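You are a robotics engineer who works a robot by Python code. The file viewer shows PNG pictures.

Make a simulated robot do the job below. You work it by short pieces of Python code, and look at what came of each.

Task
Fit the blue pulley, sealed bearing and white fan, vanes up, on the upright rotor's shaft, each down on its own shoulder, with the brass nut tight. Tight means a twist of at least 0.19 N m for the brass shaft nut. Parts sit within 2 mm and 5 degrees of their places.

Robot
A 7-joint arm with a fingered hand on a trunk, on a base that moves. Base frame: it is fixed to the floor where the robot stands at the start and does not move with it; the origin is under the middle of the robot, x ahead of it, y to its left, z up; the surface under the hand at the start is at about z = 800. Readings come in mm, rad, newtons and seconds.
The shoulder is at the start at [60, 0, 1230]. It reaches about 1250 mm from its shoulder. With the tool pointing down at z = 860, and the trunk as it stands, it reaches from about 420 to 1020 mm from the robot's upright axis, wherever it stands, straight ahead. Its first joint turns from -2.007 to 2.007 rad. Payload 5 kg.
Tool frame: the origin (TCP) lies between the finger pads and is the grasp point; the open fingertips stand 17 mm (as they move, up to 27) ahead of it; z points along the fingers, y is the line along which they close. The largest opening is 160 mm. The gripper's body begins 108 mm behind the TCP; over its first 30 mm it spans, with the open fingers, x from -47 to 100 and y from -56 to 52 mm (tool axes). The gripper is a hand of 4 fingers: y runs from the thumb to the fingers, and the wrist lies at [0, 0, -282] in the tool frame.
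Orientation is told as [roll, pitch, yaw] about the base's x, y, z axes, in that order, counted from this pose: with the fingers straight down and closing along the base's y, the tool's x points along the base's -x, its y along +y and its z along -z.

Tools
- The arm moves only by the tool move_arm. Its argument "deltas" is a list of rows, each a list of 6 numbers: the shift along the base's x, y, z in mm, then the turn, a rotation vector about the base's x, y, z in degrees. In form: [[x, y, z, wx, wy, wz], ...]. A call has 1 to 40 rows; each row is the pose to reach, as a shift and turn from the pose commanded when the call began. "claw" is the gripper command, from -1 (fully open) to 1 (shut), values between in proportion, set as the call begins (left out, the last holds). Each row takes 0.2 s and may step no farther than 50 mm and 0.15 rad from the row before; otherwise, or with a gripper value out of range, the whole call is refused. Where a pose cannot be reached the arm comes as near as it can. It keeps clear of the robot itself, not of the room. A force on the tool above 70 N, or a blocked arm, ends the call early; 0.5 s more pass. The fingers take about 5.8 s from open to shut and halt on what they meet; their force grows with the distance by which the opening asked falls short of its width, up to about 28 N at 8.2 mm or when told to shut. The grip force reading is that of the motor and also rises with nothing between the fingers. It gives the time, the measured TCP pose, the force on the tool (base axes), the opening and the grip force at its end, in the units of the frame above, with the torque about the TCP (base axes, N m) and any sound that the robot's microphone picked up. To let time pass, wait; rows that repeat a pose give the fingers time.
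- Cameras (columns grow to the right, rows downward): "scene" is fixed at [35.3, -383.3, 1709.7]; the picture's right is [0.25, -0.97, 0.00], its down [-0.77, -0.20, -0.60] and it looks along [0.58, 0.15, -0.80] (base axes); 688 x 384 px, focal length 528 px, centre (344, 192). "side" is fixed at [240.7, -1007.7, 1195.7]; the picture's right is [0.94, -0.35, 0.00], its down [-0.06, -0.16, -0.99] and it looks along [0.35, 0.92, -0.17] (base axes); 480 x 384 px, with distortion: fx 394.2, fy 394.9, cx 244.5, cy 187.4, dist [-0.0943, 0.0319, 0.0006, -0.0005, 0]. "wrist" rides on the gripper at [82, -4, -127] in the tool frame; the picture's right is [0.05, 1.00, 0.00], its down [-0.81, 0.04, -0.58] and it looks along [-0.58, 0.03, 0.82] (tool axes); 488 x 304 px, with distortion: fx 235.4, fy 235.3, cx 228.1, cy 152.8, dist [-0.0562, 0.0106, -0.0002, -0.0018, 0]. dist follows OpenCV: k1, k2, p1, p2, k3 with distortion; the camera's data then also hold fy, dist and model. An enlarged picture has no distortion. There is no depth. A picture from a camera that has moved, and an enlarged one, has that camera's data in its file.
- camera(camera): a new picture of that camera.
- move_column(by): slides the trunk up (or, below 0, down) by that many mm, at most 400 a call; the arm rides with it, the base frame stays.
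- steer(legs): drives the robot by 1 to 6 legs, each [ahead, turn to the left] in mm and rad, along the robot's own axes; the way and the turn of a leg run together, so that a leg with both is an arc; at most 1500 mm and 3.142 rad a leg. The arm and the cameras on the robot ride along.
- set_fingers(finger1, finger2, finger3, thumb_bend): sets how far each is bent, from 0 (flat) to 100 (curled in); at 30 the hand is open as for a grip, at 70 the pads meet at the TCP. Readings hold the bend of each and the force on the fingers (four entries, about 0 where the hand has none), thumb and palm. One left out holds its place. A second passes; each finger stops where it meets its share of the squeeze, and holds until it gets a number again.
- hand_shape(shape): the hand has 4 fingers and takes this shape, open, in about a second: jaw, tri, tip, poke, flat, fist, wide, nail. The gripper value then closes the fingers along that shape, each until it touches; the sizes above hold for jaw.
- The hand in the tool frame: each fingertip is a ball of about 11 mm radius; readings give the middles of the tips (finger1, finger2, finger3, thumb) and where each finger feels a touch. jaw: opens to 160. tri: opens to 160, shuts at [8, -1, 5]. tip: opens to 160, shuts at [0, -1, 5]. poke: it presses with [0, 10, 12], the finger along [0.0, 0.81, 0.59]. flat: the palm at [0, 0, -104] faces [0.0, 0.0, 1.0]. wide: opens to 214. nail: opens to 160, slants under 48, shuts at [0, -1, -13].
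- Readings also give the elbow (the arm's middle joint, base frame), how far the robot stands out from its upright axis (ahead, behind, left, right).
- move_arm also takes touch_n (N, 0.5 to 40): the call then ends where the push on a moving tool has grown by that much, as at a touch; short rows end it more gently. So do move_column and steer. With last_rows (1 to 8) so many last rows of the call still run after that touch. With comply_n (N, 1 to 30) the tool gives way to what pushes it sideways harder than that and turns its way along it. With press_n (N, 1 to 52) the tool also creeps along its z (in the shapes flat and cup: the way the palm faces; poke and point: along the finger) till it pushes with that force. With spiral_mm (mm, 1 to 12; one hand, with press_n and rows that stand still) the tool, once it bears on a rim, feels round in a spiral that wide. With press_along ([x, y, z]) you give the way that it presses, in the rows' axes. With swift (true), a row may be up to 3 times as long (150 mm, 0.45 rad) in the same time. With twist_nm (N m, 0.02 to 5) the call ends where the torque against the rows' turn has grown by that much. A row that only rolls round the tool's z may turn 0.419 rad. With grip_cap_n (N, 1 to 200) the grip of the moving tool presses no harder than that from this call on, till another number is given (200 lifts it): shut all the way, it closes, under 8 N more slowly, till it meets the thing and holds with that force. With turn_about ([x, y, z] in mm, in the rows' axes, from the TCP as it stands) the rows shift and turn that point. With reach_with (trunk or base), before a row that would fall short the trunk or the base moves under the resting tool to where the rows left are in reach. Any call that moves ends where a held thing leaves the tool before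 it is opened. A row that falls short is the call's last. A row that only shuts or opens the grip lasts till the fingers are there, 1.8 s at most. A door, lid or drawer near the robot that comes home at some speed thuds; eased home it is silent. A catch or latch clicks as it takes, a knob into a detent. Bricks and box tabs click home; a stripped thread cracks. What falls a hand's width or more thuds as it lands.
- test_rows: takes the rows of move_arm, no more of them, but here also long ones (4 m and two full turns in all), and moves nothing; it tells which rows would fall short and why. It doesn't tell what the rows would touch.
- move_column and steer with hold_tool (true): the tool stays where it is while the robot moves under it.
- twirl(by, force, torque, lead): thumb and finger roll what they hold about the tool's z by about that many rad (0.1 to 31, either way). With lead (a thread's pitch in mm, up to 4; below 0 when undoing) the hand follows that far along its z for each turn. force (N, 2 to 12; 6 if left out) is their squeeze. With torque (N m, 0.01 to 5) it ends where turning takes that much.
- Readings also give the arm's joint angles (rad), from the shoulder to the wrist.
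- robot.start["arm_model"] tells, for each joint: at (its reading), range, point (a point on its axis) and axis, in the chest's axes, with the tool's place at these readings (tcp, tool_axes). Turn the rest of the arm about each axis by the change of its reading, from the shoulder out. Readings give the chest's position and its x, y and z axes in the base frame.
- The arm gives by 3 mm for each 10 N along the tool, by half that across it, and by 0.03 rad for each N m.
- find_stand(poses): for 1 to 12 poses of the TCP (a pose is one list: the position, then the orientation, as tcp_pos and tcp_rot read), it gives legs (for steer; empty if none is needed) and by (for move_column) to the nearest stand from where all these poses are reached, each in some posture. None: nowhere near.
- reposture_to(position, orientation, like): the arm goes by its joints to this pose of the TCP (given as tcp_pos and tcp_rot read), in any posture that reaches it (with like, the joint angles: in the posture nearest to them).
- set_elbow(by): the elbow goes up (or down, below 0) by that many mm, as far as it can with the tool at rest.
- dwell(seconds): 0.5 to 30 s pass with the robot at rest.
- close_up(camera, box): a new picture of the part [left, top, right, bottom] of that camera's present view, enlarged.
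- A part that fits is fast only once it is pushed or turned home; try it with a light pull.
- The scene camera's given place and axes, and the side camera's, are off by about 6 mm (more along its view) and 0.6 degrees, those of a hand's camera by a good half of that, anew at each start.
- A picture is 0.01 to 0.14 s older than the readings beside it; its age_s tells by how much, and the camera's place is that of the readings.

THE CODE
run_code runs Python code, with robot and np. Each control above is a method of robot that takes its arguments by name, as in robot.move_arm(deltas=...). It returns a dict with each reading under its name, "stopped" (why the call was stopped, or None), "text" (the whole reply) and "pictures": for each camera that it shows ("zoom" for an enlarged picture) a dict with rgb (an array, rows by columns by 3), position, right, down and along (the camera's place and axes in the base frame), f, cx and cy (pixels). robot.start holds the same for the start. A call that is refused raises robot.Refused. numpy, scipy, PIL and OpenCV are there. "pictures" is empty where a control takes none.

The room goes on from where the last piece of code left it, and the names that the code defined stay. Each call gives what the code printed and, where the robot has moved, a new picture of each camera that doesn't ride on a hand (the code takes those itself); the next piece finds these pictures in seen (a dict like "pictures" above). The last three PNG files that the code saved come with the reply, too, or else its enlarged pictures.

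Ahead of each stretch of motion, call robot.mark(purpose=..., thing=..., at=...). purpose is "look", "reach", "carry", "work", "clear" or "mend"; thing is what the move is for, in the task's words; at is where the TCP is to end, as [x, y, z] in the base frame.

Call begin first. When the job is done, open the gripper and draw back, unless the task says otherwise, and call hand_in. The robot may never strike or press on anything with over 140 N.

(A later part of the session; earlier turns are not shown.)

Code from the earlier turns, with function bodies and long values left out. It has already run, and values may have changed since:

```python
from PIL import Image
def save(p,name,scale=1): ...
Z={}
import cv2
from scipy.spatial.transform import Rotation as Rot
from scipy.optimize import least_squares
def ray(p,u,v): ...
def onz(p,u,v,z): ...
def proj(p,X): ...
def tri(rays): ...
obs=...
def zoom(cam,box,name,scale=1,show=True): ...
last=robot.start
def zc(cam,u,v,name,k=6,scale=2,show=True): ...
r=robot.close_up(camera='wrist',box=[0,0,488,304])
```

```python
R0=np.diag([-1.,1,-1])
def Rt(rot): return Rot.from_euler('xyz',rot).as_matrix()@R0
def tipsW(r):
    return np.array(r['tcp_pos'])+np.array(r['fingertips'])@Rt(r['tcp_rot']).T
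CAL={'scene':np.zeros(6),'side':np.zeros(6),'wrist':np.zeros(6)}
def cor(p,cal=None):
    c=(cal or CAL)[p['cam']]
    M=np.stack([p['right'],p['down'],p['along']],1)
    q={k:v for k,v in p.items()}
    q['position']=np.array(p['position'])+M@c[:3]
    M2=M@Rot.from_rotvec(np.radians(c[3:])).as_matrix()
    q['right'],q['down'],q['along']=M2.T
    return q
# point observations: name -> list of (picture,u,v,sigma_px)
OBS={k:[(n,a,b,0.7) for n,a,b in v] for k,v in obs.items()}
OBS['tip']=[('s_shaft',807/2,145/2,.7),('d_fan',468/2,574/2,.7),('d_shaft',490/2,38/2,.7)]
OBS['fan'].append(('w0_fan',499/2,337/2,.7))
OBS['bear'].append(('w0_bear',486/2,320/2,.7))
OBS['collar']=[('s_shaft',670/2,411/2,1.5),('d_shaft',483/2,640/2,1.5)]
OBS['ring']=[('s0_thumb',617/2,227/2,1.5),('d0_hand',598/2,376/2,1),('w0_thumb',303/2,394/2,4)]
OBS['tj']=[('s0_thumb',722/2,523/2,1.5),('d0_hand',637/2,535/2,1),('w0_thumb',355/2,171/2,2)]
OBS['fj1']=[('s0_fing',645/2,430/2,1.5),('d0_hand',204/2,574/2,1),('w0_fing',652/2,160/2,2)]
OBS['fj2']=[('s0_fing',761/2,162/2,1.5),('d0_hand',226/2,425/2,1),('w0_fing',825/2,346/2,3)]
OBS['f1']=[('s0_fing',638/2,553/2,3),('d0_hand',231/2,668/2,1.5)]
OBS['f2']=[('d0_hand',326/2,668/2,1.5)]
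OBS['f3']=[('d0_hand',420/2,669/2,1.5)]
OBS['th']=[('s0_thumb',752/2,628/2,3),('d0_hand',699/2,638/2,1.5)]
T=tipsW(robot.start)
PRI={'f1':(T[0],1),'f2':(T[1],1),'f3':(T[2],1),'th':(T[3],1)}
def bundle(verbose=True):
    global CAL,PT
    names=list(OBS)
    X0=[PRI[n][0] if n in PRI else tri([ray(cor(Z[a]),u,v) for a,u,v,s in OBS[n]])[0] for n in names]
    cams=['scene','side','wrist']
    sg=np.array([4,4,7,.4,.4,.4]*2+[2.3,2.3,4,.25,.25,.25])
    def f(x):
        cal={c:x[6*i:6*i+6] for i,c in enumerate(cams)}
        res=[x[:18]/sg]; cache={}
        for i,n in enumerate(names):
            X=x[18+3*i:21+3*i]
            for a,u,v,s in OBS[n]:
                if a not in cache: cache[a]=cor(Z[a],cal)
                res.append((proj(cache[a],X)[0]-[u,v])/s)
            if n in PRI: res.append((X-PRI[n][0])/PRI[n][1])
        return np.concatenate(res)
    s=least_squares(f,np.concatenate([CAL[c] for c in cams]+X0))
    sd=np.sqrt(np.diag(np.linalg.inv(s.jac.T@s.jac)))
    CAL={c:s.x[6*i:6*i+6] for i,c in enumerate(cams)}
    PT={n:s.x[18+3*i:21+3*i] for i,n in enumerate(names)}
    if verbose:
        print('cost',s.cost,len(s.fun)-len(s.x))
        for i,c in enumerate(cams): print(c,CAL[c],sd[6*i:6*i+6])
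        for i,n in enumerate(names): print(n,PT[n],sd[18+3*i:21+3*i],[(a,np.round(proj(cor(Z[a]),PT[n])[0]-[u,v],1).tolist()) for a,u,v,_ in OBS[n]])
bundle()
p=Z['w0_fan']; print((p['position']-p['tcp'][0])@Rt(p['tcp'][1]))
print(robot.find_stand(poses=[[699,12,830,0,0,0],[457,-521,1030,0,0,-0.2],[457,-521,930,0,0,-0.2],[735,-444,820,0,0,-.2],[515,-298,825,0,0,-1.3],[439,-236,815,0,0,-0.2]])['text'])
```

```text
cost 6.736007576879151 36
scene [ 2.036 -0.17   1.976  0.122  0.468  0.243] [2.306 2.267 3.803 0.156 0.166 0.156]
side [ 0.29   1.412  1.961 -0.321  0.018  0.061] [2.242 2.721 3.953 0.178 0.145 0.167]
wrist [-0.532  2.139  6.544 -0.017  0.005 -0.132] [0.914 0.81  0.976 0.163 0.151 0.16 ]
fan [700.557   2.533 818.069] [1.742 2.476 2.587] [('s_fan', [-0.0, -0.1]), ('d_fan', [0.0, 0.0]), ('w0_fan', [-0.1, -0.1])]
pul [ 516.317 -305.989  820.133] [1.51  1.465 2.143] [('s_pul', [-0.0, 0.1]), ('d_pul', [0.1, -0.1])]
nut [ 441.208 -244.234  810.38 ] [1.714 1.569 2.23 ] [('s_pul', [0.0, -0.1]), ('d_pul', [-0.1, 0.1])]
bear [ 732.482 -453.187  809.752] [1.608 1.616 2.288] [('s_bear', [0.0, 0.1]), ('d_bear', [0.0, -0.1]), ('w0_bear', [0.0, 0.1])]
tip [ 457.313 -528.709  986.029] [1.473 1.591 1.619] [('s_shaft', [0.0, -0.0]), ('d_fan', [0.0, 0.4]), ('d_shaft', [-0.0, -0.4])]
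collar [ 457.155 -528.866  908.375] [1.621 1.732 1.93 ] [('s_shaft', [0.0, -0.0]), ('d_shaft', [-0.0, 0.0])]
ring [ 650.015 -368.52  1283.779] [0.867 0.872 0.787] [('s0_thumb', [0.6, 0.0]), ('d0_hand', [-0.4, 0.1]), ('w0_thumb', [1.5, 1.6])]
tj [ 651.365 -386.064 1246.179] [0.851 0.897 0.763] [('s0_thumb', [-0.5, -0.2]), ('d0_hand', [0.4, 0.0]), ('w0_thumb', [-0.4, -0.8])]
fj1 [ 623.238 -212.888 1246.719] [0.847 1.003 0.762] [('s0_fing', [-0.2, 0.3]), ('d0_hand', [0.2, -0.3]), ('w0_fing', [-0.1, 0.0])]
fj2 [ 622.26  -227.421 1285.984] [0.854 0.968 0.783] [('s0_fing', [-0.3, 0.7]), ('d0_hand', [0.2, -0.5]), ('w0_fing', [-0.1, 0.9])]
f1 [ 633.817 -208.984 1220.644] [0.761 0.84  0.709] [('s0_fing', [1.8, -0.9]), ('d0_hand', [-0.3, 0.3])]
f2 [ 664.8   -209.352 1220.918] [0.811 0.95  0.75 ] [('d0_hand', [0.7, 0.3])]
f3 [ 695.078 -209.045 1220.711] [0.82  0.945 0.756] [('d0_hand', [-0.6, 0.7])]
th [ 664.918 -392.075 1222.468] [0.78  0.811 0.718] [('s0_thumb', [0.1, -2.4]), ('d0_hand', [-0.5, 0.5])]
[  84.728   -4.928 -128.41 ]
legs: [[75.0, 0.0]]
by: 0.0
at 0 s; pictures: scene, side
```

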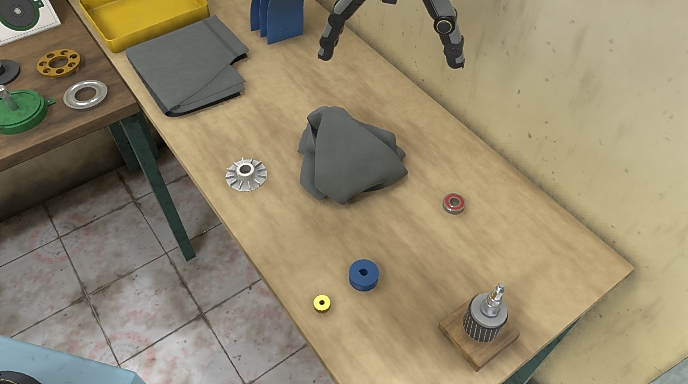

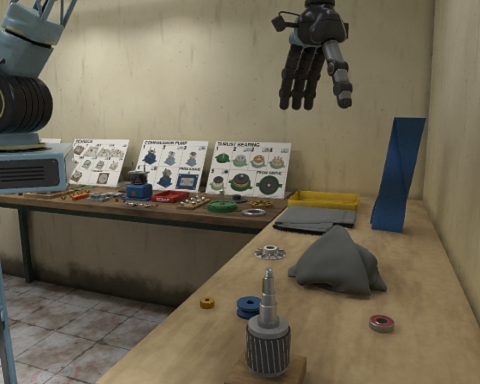

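```python
P0=np.array(robot.start['tcp_pos'])
for P,yaw in [([700,2,830],0),([457,-528,1030],-10),([457,-528,930],-10),([732,-453,815],-10),([516,-306,825],-75),([441,-244,815],-10),([441,-244,815],-60)]:
    d=list(np.array(P)-P0)+[0,0,yaw]
    print(P,yaw,robot.test_rows(deltas=[[float(x) for x in d]])['text'])
# fan geometry
pf=cor(Z['s_fan']); pd=cor(Z['d_fan']); pw=cor(Z['w0_fan'])
F=PT['fan']
for (u,v) in [(483,141),(576,138),(653,172),(695,232),(691,304),(640,368),(551,413),(453,415),(373,378),(333,313),(343,240),(397,178)]:
    X=onz(pf,u/1.5,v/1.5,F[2]-11)-F
    print(X,np.hypot(*X[:2]),np.degrees(np.arctan2(X[1],X[0])))
def circ(c,r,n=120,nrm=None):
    a=np.linspace(0,2*np.pi,n,endpoint=False)
    q=r*np.stack([np.cos(a),np.sin(a),0*a],1)
    if nrm is not None:
        q=Rot.from_rotvec([-nrm[1],nrm[0],0]).apply(q)
    return np.array(c)+q
def overlay(name,curves,scale=2,out=None):
    p=cor(Z[name]); im=cv2.resize(np.asarray(p['rgb']).astype(np.uint8),None,fx=scale,fy=scale,interpolation=cv2.INTER_CUBIC)
    for c in curves:
        for u,v in proj(p,c)*scale:
            cv2.circle(im,(int(round((u-.5)*16)),int(round((v-.5)*16))),12,(255,0,255),-1,cv2.LINE_AA,4)
    Image.fromarray(im).save((out or name+'_o')+'.png')
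ez=np.array([0,0,1.])
cs=[circ(F,12.7),circ(F,19),circ(F-22*ez,45),circ(F-11*ez,45)]
overlay('s_fan',cs);overlay('d_fan',cs)
S=PT['tip']
cs=[circ(S,4,40),circ(S-13*ez,7,40),circ(S-36.5*ez,10,60),circ(S-53.5*ez,12.5,60),circ(S-77.5*ez,16,60)]
overlay('d_shaft',cs)
```

```text
[700, 2, 830] 0 every row is in reach
fingertips at the last pose, as now bent (base frame): [[669.0, 92.0, 823.0], [699.0, 92.0, 823.0], [729.0, 92.0, 823.0], [699.0, -90.0, 826.0]]
[457, -528, 1030] -10 every row is in reach
fingertips at the last pose, as now bent (base frame): [[442.0, -434.0, 1023.0], [471.0, -439.0, 1023.0], [501.0, -445.0, 1023.0], [440.0, -619.0, 1026.0]]
[457, -528, 930] -10 every row is in reach
fingertips at the last pose, as now bent (base frame): [[442.0, -434.0, 923.0], [471.0, -439.0, 923.0], [501.0, -445.0, 923.0], [440.0, -619.0, 926.0]]
[732, -453, 815] -10 every row is in reach
fingertips at the last pose, as now bent (base frame): [[717.0, -359.0, 808.0], [746.0, -364.0, 808.0], [776.0, -370.0, 808.0], [715.0, -544.0, 811.0]]
[516, -306, 825] -75 every row is in reach
fingertips at the last pose, as now bent (base frame): [[594.0, -254.0, 818.0], [602.0, -283.0, 818.0], [610.0, -312.0, 818.0], [426.0, -330.0, 821.0]]
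[441, -244, 815] -10 every row is in reach
fingertips at the last pose, as now bent (base frame): [[426.0, -150.0, 808.0], [455.0, -155.0, 808.0], [485.0, -161.0, 808.0], [424.0, -335.0, 811.0]]
[441, -244, 815] -60 every row is in reach
fingertips at the last pose, as now bent (base frame): [[503.0, -173.0, 808.0], [518.0, -199.0, 808.0], [533.0, -225.0, 808.0], [360.0, -290.0, 811.0]]
[ 38.409  23.208 -11.   ] 44.87569619405672 31.14177496904189
[ 45.143   1.003 -11.   ] 45.15393024912558 1.2732439270316172
[ 39.348 -21.461 -11.   ] 44.82050477435991 -28.608727747383686
[ 23.517 -38.065 -11.   ] 44.74315259756153 -58.29190545968819
[  1.629 -44.716 -11.   ] 44.74532982465039 -87.91402464574466
[-20.244 -39.412 -11.   ] 44.30759298674162 -117.1871771266617
[-38.515 -23.425 -11.   ] 45.079776223800295 -148.691668810831
[-44.916  -0.921 -11.   ] 44.92577916837885 -178.82546849820892
[-39.127  21.808 -11.   ] 44.793816959994274 150.86594287144047
[-22.707  38.712 -11.   ] 44.87994910780952 120.39395865982598
[ -0.483  45.035 -11.   ] 45.037162850674946 90.61395865048286
[ 21.636  39.564 -11.   ] 45.09341819454191 61.32686595454723
at 0 s; pictures: scene, side, s_fan_o.png, d_fan_o.png, d_shaft_o.png
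```

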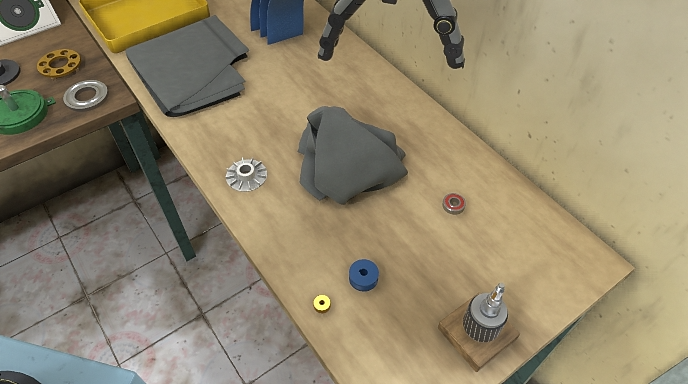

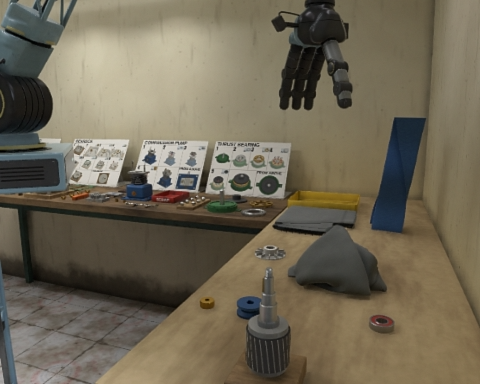

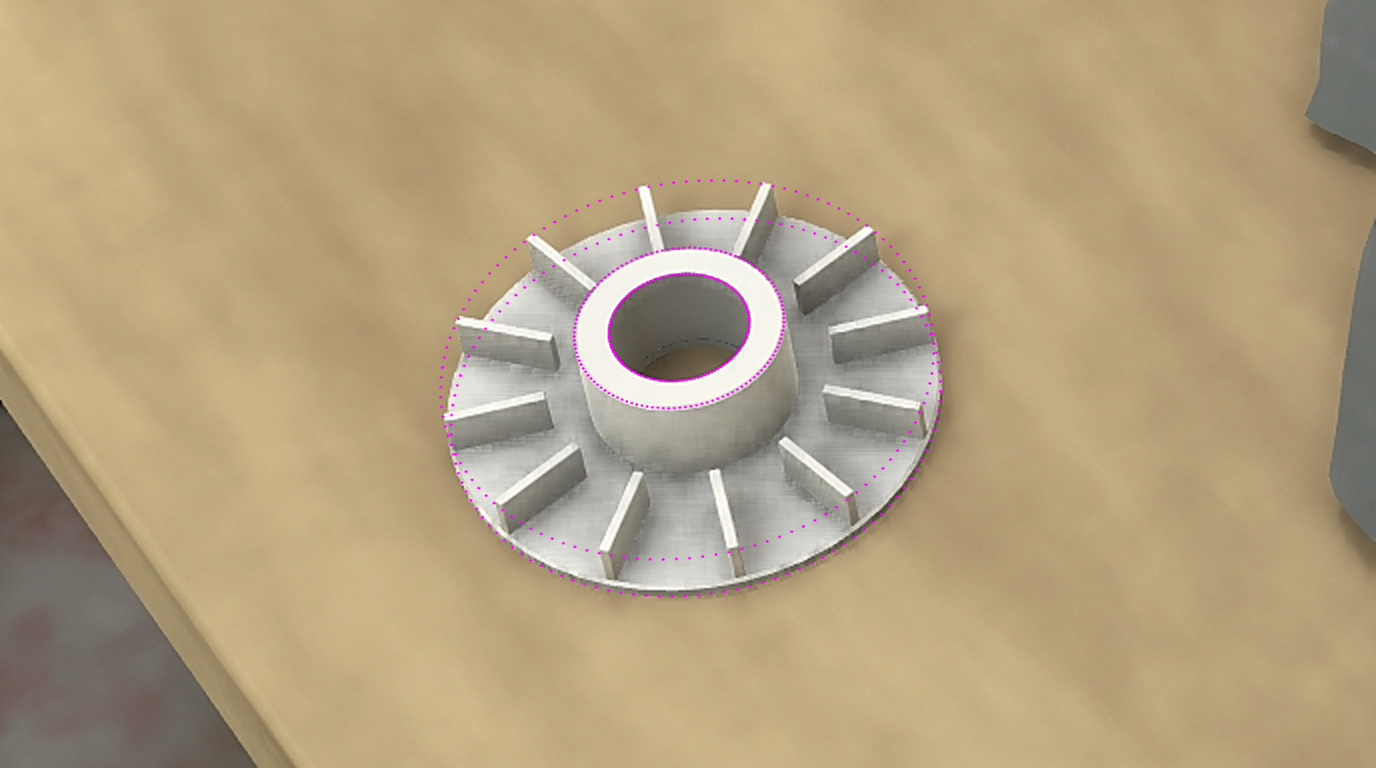

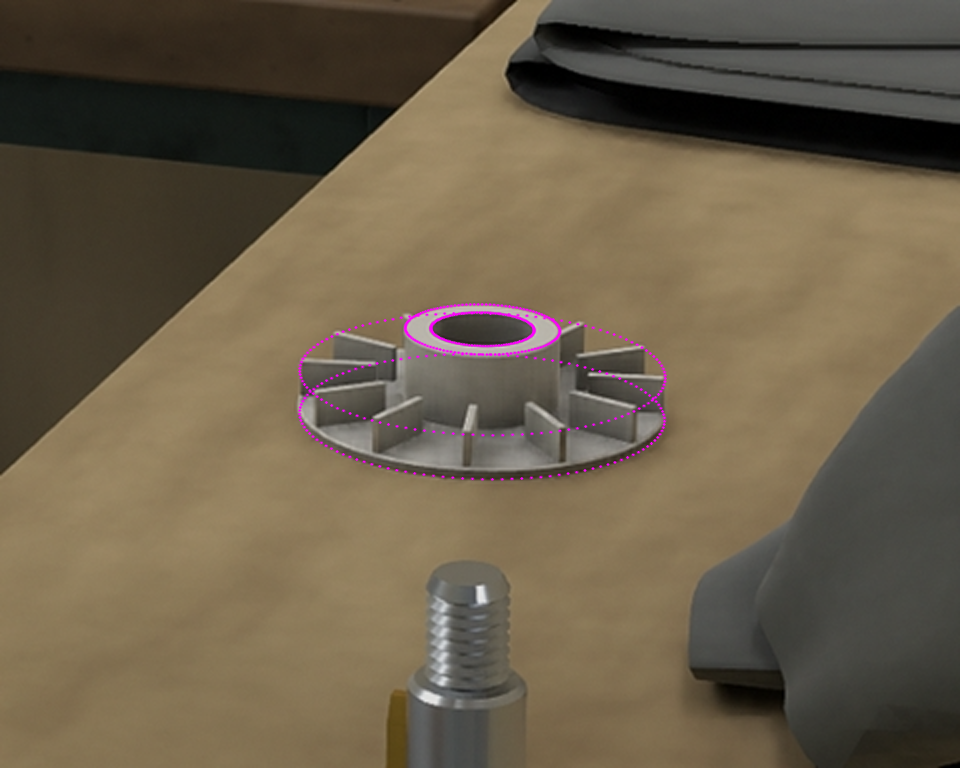

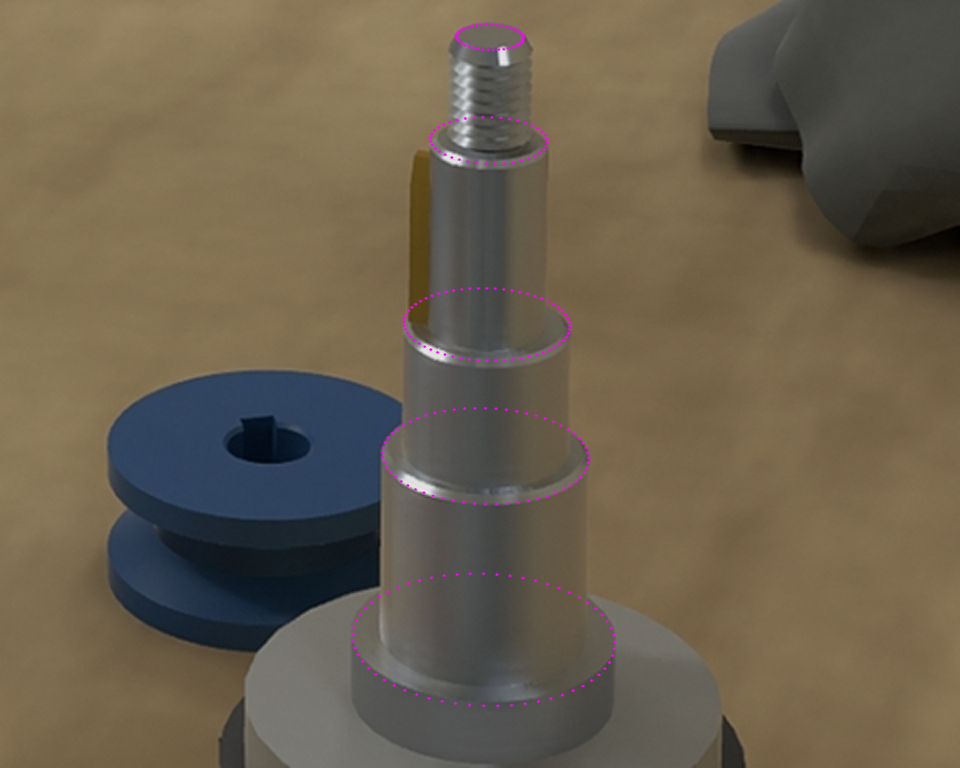

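```python
def show(r):
    print({k:(np.round(r[k],3).tolist() if not isinstance(r[k],(str,type(None))) else r[k]) for k in ['t','stopped','tcp_pos','tcp_rot','ft_force','ft_torque','width','grasp_force','fingertips','finger forces'] if k in r})
def claw(w): return float(1-2*w/160)
def mv(rows,quiet=False,**kw):
    global last
    r=robot.move_arm(deltas=[[float(x) for x in row] for row in rows],**kw); last=r
    if not quiet: print(r['text'])
    return r
def plan(P,yaw=None,via=(),step=42,rstep=7,n=None,rp=(0,0)):
    from scipy.interpolate import BSpline
    p0=np.array(last['tcp_pos']); ctrl=np.array([p0]+[np.array(v,float) for v in via]+[np.array(P,float)])
    k=min(2,len(ctrl)-1); m=len(ctrl)
    sp=BSpline(np.r_[[0]*k,np.linspace(0,1,m-k+1),[1]*k],ctrl,k)
    u=np.linspace(0,1,400); c=sp(u); L=np.r_[0,np.cumsum(np.linalg.norm(np.diff(c,axis=0),axis=1))]
    rv=np.zeros(3) if yaw is None else (Rot.from_euler('xyz',[rp[0],rp[1],yaw],degrees=True)*Rot.from_euler('xyz',last['tcp_rot']).inv()).as_rotvec(degrees=True)
    def prof(n):
        v=np.minimum(np.minimum(np.arange(1,n+1)/2.5,np.arange(n,0,-1)/3.0),1); return np.cumsum(v)/v.sum(),v.max()/v.sum()
    if n is None:
        n=1
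        while prof(n)[1]*L[-1]>step or prof(n)[1]*np.linalg.norm(rv)>rstep: n+=1
    s=prof(n)[0]
    return [list(sp(np.interp(x*L[-1],L,u))-p0)+list(rv*x) for x in s]
def goto(P,yaw=None,via=(),step=42,rstep=7,n=None,rp=(0,0),**kw):
    return mv(plan(P,yaw,via,step,rstep,n,rp),**kw)
def full(cam):
    p=robot.camera(camera=cam)['pictures'][cam]; p['cam']=cam; return p
def zat(cam,X,name,k=6,scale=2,show=True):
    u,v=proj(cor(full(cam)),X)[0]
    return zc(cam,u,v,name,k,scale,show)
robot.mark(purpose='reach',thing='white fan',at=[700.5,2.5,830])
last=robot.hand_shape(shape='tip'); show(last)
goto([700.5,2.5,880],-13.7,via=[[698,-10,1010]],claw=claw(52),n=18)
zat('wrist',PT['fan'],'w1_fan',k=2)
zat('side',PT['fan']+20*ez,'d1_fan')
zat('scene',PT['fan']+20*ez,'s1_fan')
p=Z['w1_fan']; print((p['position']-p['tcp'][0])@Rt(p['tcp'][1]))
```

```text
{'t': 0.9, 'stopped': None, 'tcp_pos': [664.8, -299.6, 1227.7], 'tcp_rot': [-0.001, 0.001, 0.0], 'ft_force': [0.0, 0.2, 0.4], 'ft_torque': [0.0, -0.02, 0.02], 'width': 160.2, 'grasp_force': 0.0, 'fingertips': [[29.6, 123.8, -14.0], [-0.6, 89.9, 6.9], [-29.8, 123.6, -14.2], [0.0, -93.3, 3.5]], 'finger forces': [0.0, 0.0, 0.1, 0.0, 0.1, 0.1]}
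t: 5.0
tcp_pos: [699.2, 3.5, 880.1]
tcp_rot: [0.003, -0.005, -0.238]
ft_force: [0.0, 0.7, 0.6]
ft_torque: [-0.03, -0.03, -0.01]
width: 52.3
grasp_force: 0.0
shape: tip
bend: [2.0, 57.0, 2.0, 57.0]
finger forces: [0.0, 0.0, 0.1, 0.0, 0.1, 0.0]
fingertips: [[30.6, 123.1, -13.5], [0.7, 35.7, 6.3], [-29.8, 122.3, -12.5], [-0.1, -39.0, 3.1]]
joint angles: [0.059, 0.796, 0.084, 1.864, -0.126, 0.483, -1.222]
elbow: [444.4, -22.8, 1547.9]
joints allow a turn about the tool's z of: [5.236, -2.618]
trunk travel left (down, up): [-585.0, 405.0]
robot x, y, heading: [-0.2, 1.1, -0.002]
stands out: [772.0, 310.0, 350.0, 350.0]
chest position: [-0.3, 0.4, 1229.0]
chest axes: [[1.0, 0.0, 0.0], [0.0, 1.0, -0.0001], [0.0, 0.0001, 1.0]]
[  82.372   -4.013 -126.726]
at 6 s; pictures: scene, side, w1_fan.png, d1_fan.png, s1_fan.png
```

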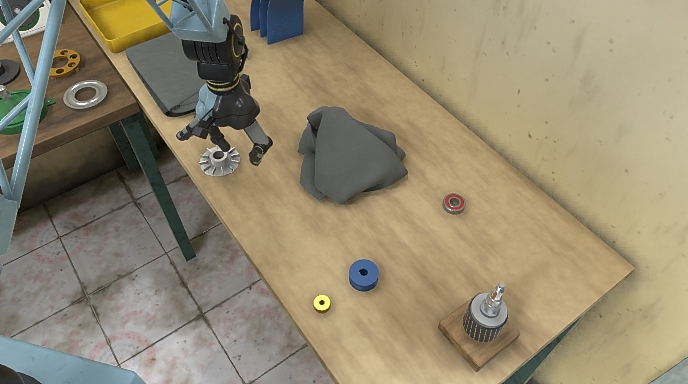

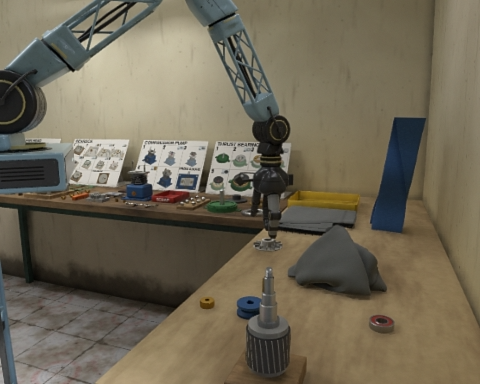

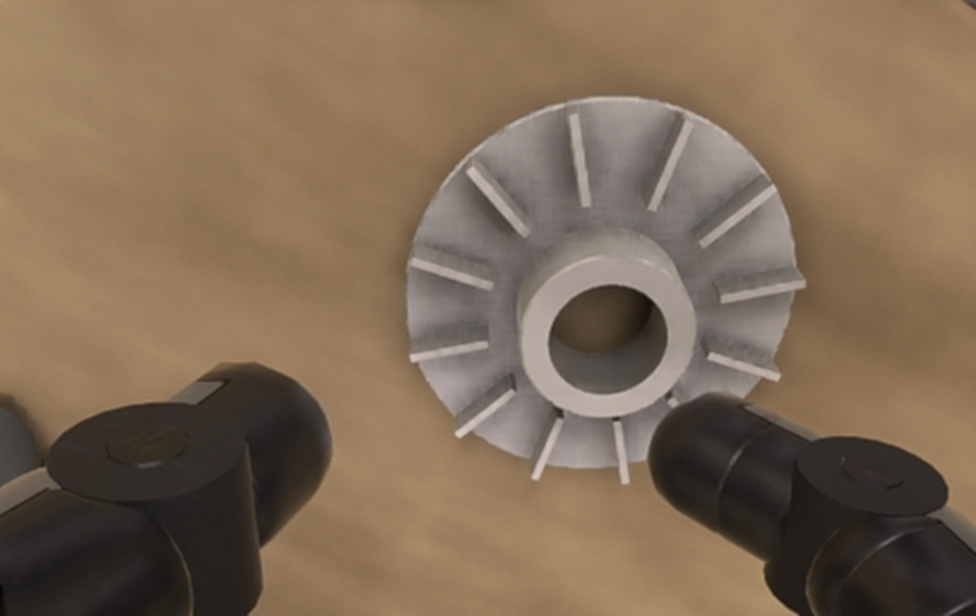

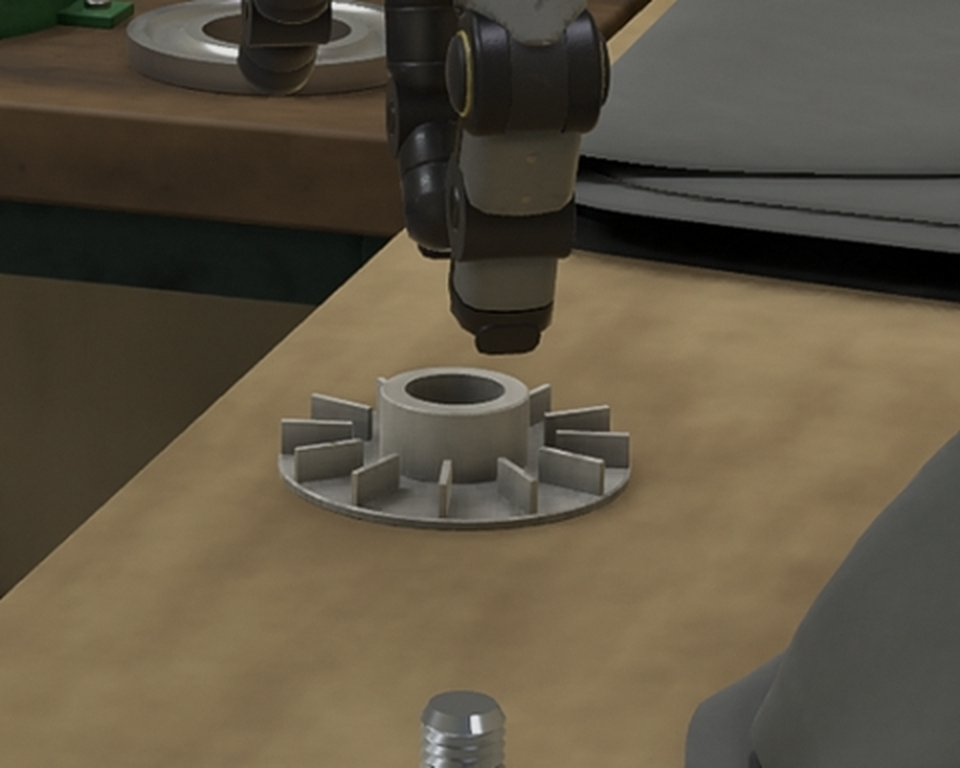

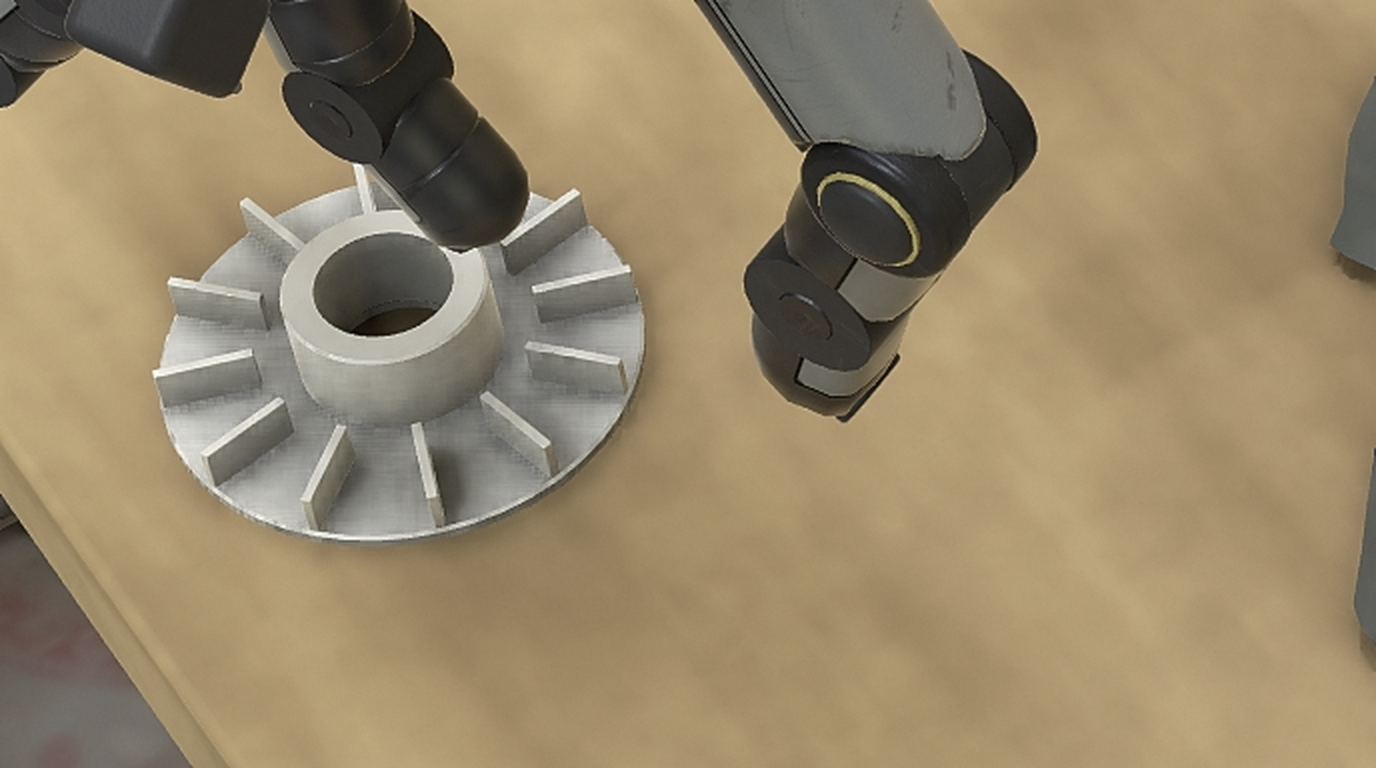

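```python
for n in ['w0_fan','w1_fan']:
    p=Z[n]; R=Rt(p['tcp'][1]); print((p['position']-p['tcp'][0])@R, p['right']@R,p['down']@R,p['along']@R)
OBS['fan1']=[('w1_fan',608.5/2,339/2,1),('d1_fan',455/2,389/2,.7),('s1_fan',383.5/2,284/2,.7)]
T=tipsW(last)
OBS['f2_1']=[('s1_fan',468/2,188/2,2),('w1_fan',709/2,453/2,3)]; PRI['f2_1']=(T[1],1)
OBS['th_1']=[('s1_fan',822/2,345/2,3),('w1_fan',256/2,438/2,4),('d1_fan',502/2,293/2,3)]; PRI['th_1']=(T[3],1)
OBS['ring_1']=[('s1_fan',868/2,220/2,1.5),('d1_fan',461/2,72/2,1.5)]
OBS['tj_1']=[('s1_fan',804/2,318/2,1.5),('d1_fan',455/2,209/2,1.5),('w1_fan',148/2,445/2,1.5)]
OBS['fj_1']=[('s1_fan',329/2,119/2,1.5),('w1_fan',873/2,471/2,2)]
bundle()
a=np.asarray(robot.start['pictures']['scene']['rgb']).astype(int); b=np.asarray(full('scene')['rgb']).astype(int)
Image.fromarray(np.clip(np.abs(a-b)*3,0,255).astype(np.uint8)).resize((1376,768)).save('diff.png')
zat('wrist',PT['fan1'],'w1_fanz',k=4)
```

```text
[  84.728   -4.928 -128.41 ] [ 0.05   0.999 -0.003] [-0.814  0.039 -0.579] [-0.578  0.031  0.815]
[  82.372   -4.013 -126.726] [0.051 0.999 0.002] [-0.816  0.043 -0.576] [-0.575  0.028  0.817]
cost 1357.2459145101618 54
scene [-28.167 -17.225   9.533  -0.947   2.777  -0.38 ] [1.824 1.736 1.782 0.108 0.102 0.132]
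side [11.213  3.66   2.034 -0.021 -0.779 -0.738] [1.866 2.599 2.21  0.15  0.106 0.134]
wrist [10.018  3.878  1.075  0.756 -1.966 -1.729] [0.716 0.601 0.814 0.115 0.099 0.116]
fan [686.217 -23.485 832.876] [0.886 0.736 1.055] [('s_fan', [-0.2, -1.1]), ('d_fan', [0.4, 0.6]), ('w0_fan', [-0.2, -1.3])]
pul [ 514.681 -317.619  828.189] [1.006 0.869 1.291] [('s_pul', [0.4, -1.1]), ('d_pul', [-1.1, 0.6])]
nut [ 440.911 -255.834  816.731] [0.967 0.962 1.398] [('s_pul', [0.1, -0.4]), ('d_pul', [-0.4, 0.2])]
bear [ 723.634 -465.858  825.209] [1.231 1.018 1.131] [('s_bear', [-1.5, -0.7]), ('d_bear', [-0.5, 0.7]), ('w0_bear', [-1.9, 0.4])]
tip [ 460.884 -532.892  988.583] [1.119 1.012 1.44 ] [('s_shaft', [-0.8, 2.0]), ('d_fan', [0.9, -0.1]), ('d_shaft', [0.8, -0.9])]
collar [ 459.816 -536.006  913.076] [1.258 1.113 1.59 ] [('s_shaft', [0.5, -1.6]), ('d_shaft', [-1.3, 0.7])]
ring [ 650.061 -362.719 1287.668] [0.728 0.703 0.712] [('s0_thumb', [3.3, -1.1]), ('d0_hand', [-1.8, 0.0]), ('w0_thumb', [11.7, -1.1])]
tj [ 650.934 -382.131 1250.564] [0.705 0.707 0.72 ] [('s0_thumb', [3.7, 1.1]), ('d0_hand', [-1.0, -1.9]), ('w0_thumb', [6.1, 0.3])]
fj1 [ 618.545 -210.529 1250.494] [0.707 0.72  0.703] [('s0_fing', [-3.0, -1.8]), ('d0_hand', [-2.2, -1.4]), ('w0_fing', [-6.1, -0.7])]
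fj2 [ 617.767 -223.317 1289.642] [0.733 0.735 0.709] [('s0_fing', [-2.0, -2.2]), ('d0_hand', [-3.0, -1.0]), ('w0_fing', [-8.5, -1.2])]
f1 [ 631.653 -208.055 1222.341] [0.714 0.709 0.669] [('s0_fing', [2.5, -2.2]), ('d0_hand', [2.1, 3.1])]
f2 [ 662.756 -208.397 1223.025] [0.787 0.948 0.727] [('d0_hand', [3.6, 3.1])]
f3 [ 692.954 -207.962 1223.004] [0.796 0.943 0.732] [('d0_hand', [2.5, 3.7])]
th [ 665.273 -389.478 1225.318] [0.72  0.715 0.696] [('s0_thumb', [3.8, 2.2]), ('d0_hand', [0.4, 2.1])]
fan1 [705.875  39.758 832.742] [0.868 0.676 1.13 ] [('w1_fan', [22.4, 5.2]), ('d1_fan', [-2.7, -6.2]), ('s1_fan', [10.4, 7.1])]
f2_1 [708.723  32.515 867.457] [0.768 0.689 0.872] [('s1_fan', [-23.7, -10.7]), ('w1_fan', [-37.5, -0.2])]
th_1 [689.299 -38.571 873.554] [0.751 0.738 0.805] [('s1_fan', [-27.1, -17.8]), ('w1_fan', [-23.6, -4.2]), ('d1_fan', [8.5, 9.6])]
ring_1 [658.449 -73.15  941.964] [0.954 0.873 1.069] [('s1_fan', [-0.2, 0.4]), ('d1_fan', [0.5, -0.4])]
tj_1 [678.845 -43.22  891.549] [0.756 0.722 0.845] [('s1_fan', [-20.6, -12.9]), ('d1_fan', [16.3, 19.0]), ('w1_fan', [-14.3, -6.0])]
fj_1 [819.567 116.234 732.844] [ 7.934  4.512 10.278] [('s1_fan', [-2.0, 2.9]), ('w1_fan', [-2.7, 10.4])]
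at 6 s; pictures: diff.png, w1_fanz.png
```

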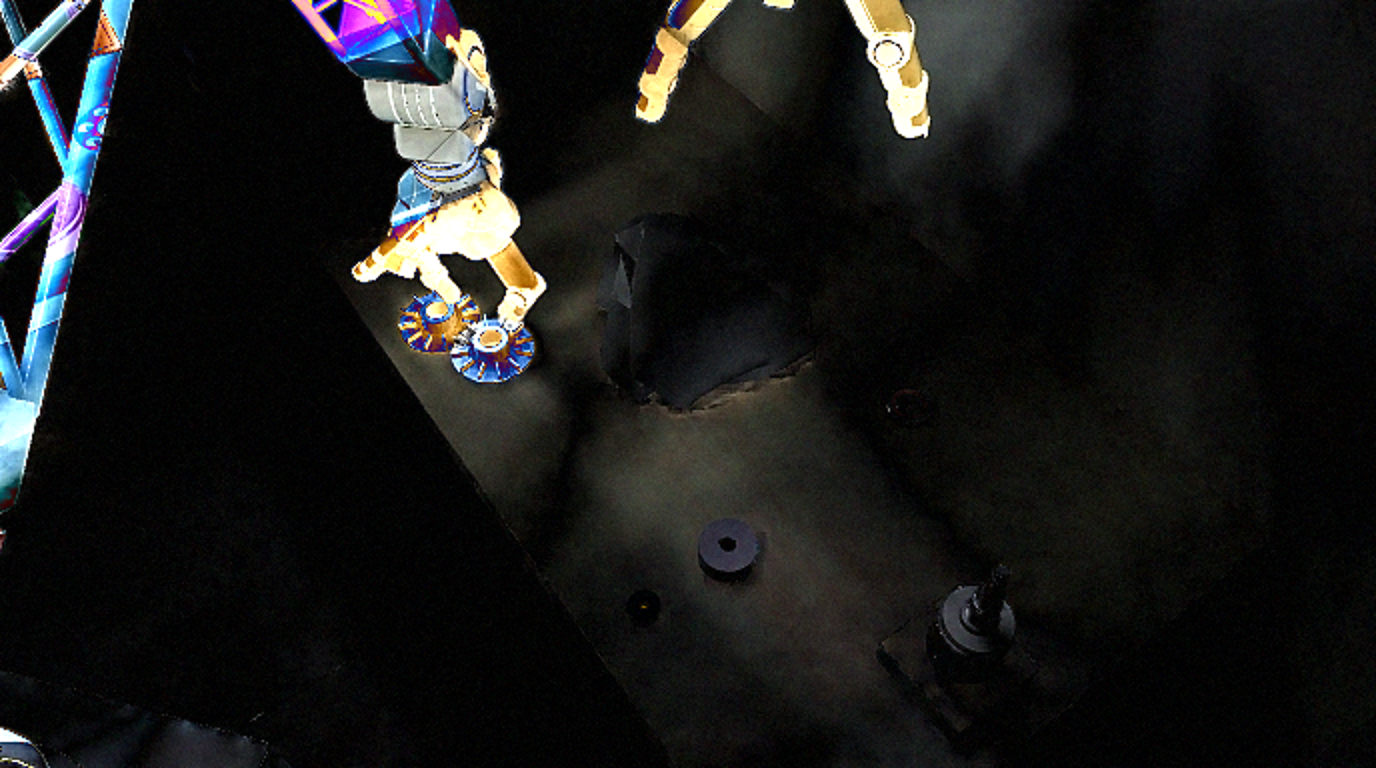

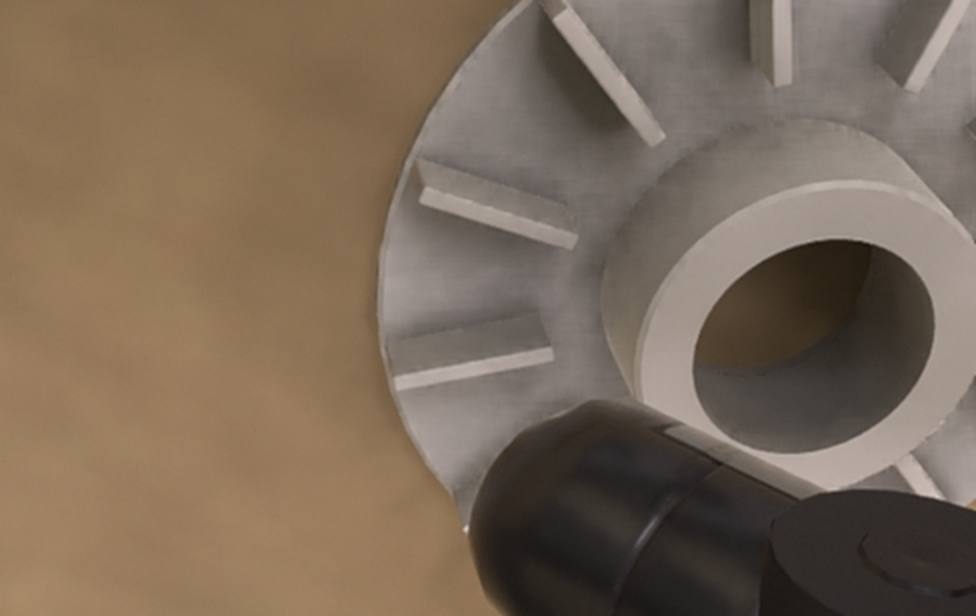

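```python
del OBS['fan1']
CAL={c:np.zeros(6) for c in CAL}
bundle()
X=onz(cor(full('scene')),219,157,818); print(X)
zat('wrist',X,'w2_fan',k=3)
zat('side',X+20*ez,'d2_fan')
zat('scene',X+[0,-40,20],'s2_fan')
p=Z['w2_fan']; print(p['position'],Z['w1_fan']['position'],Z['w1_fanz']['position'])
```

```text
cost 11.27860350916727 51
scene [ 1.995 -0.78   7.097  0.175  0.517  0.3  ] [1.925 1.813 1.84  0.112 0.113 0.134]
side [ 0.896  1.821  7.134 -0.204  0.038  0.017] [1.912 2.551 2.21  0.147 0.111 0.138]
wrist [-0.83   1.746  7.001 -0.053 -0.013 -0.1  ] [0.73  0.6   0.83  0.118 0.106 0.121]
fan [700.086  -0.315 822.025] [1.008 0.912 1.138] [('s_fan', [-0.0, -0.1]), ('d_fan', [0.1, 0.0]), ('w0_fan', [0.0, -0.1])]
pul [ 517.306 -306.087  823.133] [1.02  0.904 1.303] [('s_pul', [-0.0, 0.1]), ('d_pul', [0.1, -0.0])]
nut [ 442.805 -244.669  813.401] [0.98  1.004 1.415] [('s_pul', [0.0, -0.1]), ('d_pul', [-0.1, 0.1])]
bear [ 731.653 -452.493  813.099] [1.265 1.045 1.151] [('s_bear', [-0.0, 0.2]), ('d_bear', [0.0, -0.1]), ('w0_bear', [-0.0, 0.1])]
tip [ 458.53  -527.275  987.302] [1.126 0.997 1.442] [('s_shaft', [-0.0, 0.0]), ('d_fan', [0.0, 0.4]), ('d_shaft', [-0.0, -0.4])]
collar [ 458.423 -527.407  910.247] [1.261 1.101 1.599] [('s_shaft', [0.0, -0.1]), ('d_shaft', [-0.1, 0.0])]
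ring [ 649.63  -368.445 1283.563] [0.743 0.713 0.716] [('s0_thumb', [0.7, 0.1]), ('d0_hand', [-0.5, 0.0]), ('w0_thumb', [2.0, 1.5])]
tj [ 650.976 -385.881 1246.207] [0.718 0.713 0.725] [('s0_thumb', [-0.3, -0.2]), ('d0_hand', [0.4, -0.1]), ('w0_thumb', [-0.1, -0.8])]
fj1 [ 623.049 -213.889 1246.936] [0.721 0.731 0.702] [('s0_fing', [-0.2, 0.3]), ('d0_hand', [0.1, -0.3]), ('w0_fing', [-0.2, 0.1])]
fj2 [ 622.041 -228.32  1285.907] [0.746 0.748 0.706] [('s0_fing', [-0.3, 0.7]), ('d0_hand', [0.1, -0.5]), ('w0_fing', [-0.2, 1.0])]
f1 [ 633.856 -209.602 1220.845] [0.72  0.714 0.667] [('s0_fing', [0.4, -1.1]), ('d0_hand', [-0.2, 0.7])]
f2 [ 664.853 -209.391 1221.202] [0.79  0.945 0.727] [('d0_hand', [0.6, 0.6])]
f3 [ 695.062 -209.048 1221.02 ] [0.8   0.939 0.732] [('d0_hand', [-0.6, 1.1])]
th [ 664.643 -391.853 1222.556] [0.727 0.717 0.697] [('s0_thumb', [0.2, -2.5]), ('d0_hand', [-0.2, 0.6])]
f2_1 [707.459  38.431 874.458] [0.775 0.7   0.877] [('s1_fan', [0.0, 1.8]), ('w1_fan', [0.8, 1.5])]
th_1 [689.778 -34.194 875.616] [0.756 0.74  0.807] [('s1_fan', [0.4, -3.2]), ('w1_fan', [-3.1, 0.3]), ('d1_fan', [-1.6, -2.0])]
ring_1 [668.885 -57.759 935.27 ] [1.04  0.973 1.116] [('s1_fan', [-0.0, 0.0]), ('d1_fan', [0.0, -0.0])]
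tj_1 [676.365 -38.823 897.591] [0.766 0.716 0.859] [('s1_fan', [0.2, -0.5]), ('d1_fan', [0.2, -0.1]), ('w1_fan', [0.0, -0.6])]
fj_1 [697.645  55.561 898.848] [4.825 2.87  6.32 ] [('s1_fan', [-0.1, 0.1]), ('w1_fan', [-0.0, 0.1])]
[721.907  70.43  818.   ]
[ 617.4   18.6 1006.5] [ 617.5   18.8 1006.4] [ 617.4   18.6 1006.5]
at 6 s; pictures: w2_fan.png, d2_fan.png, s2_fan.png
```

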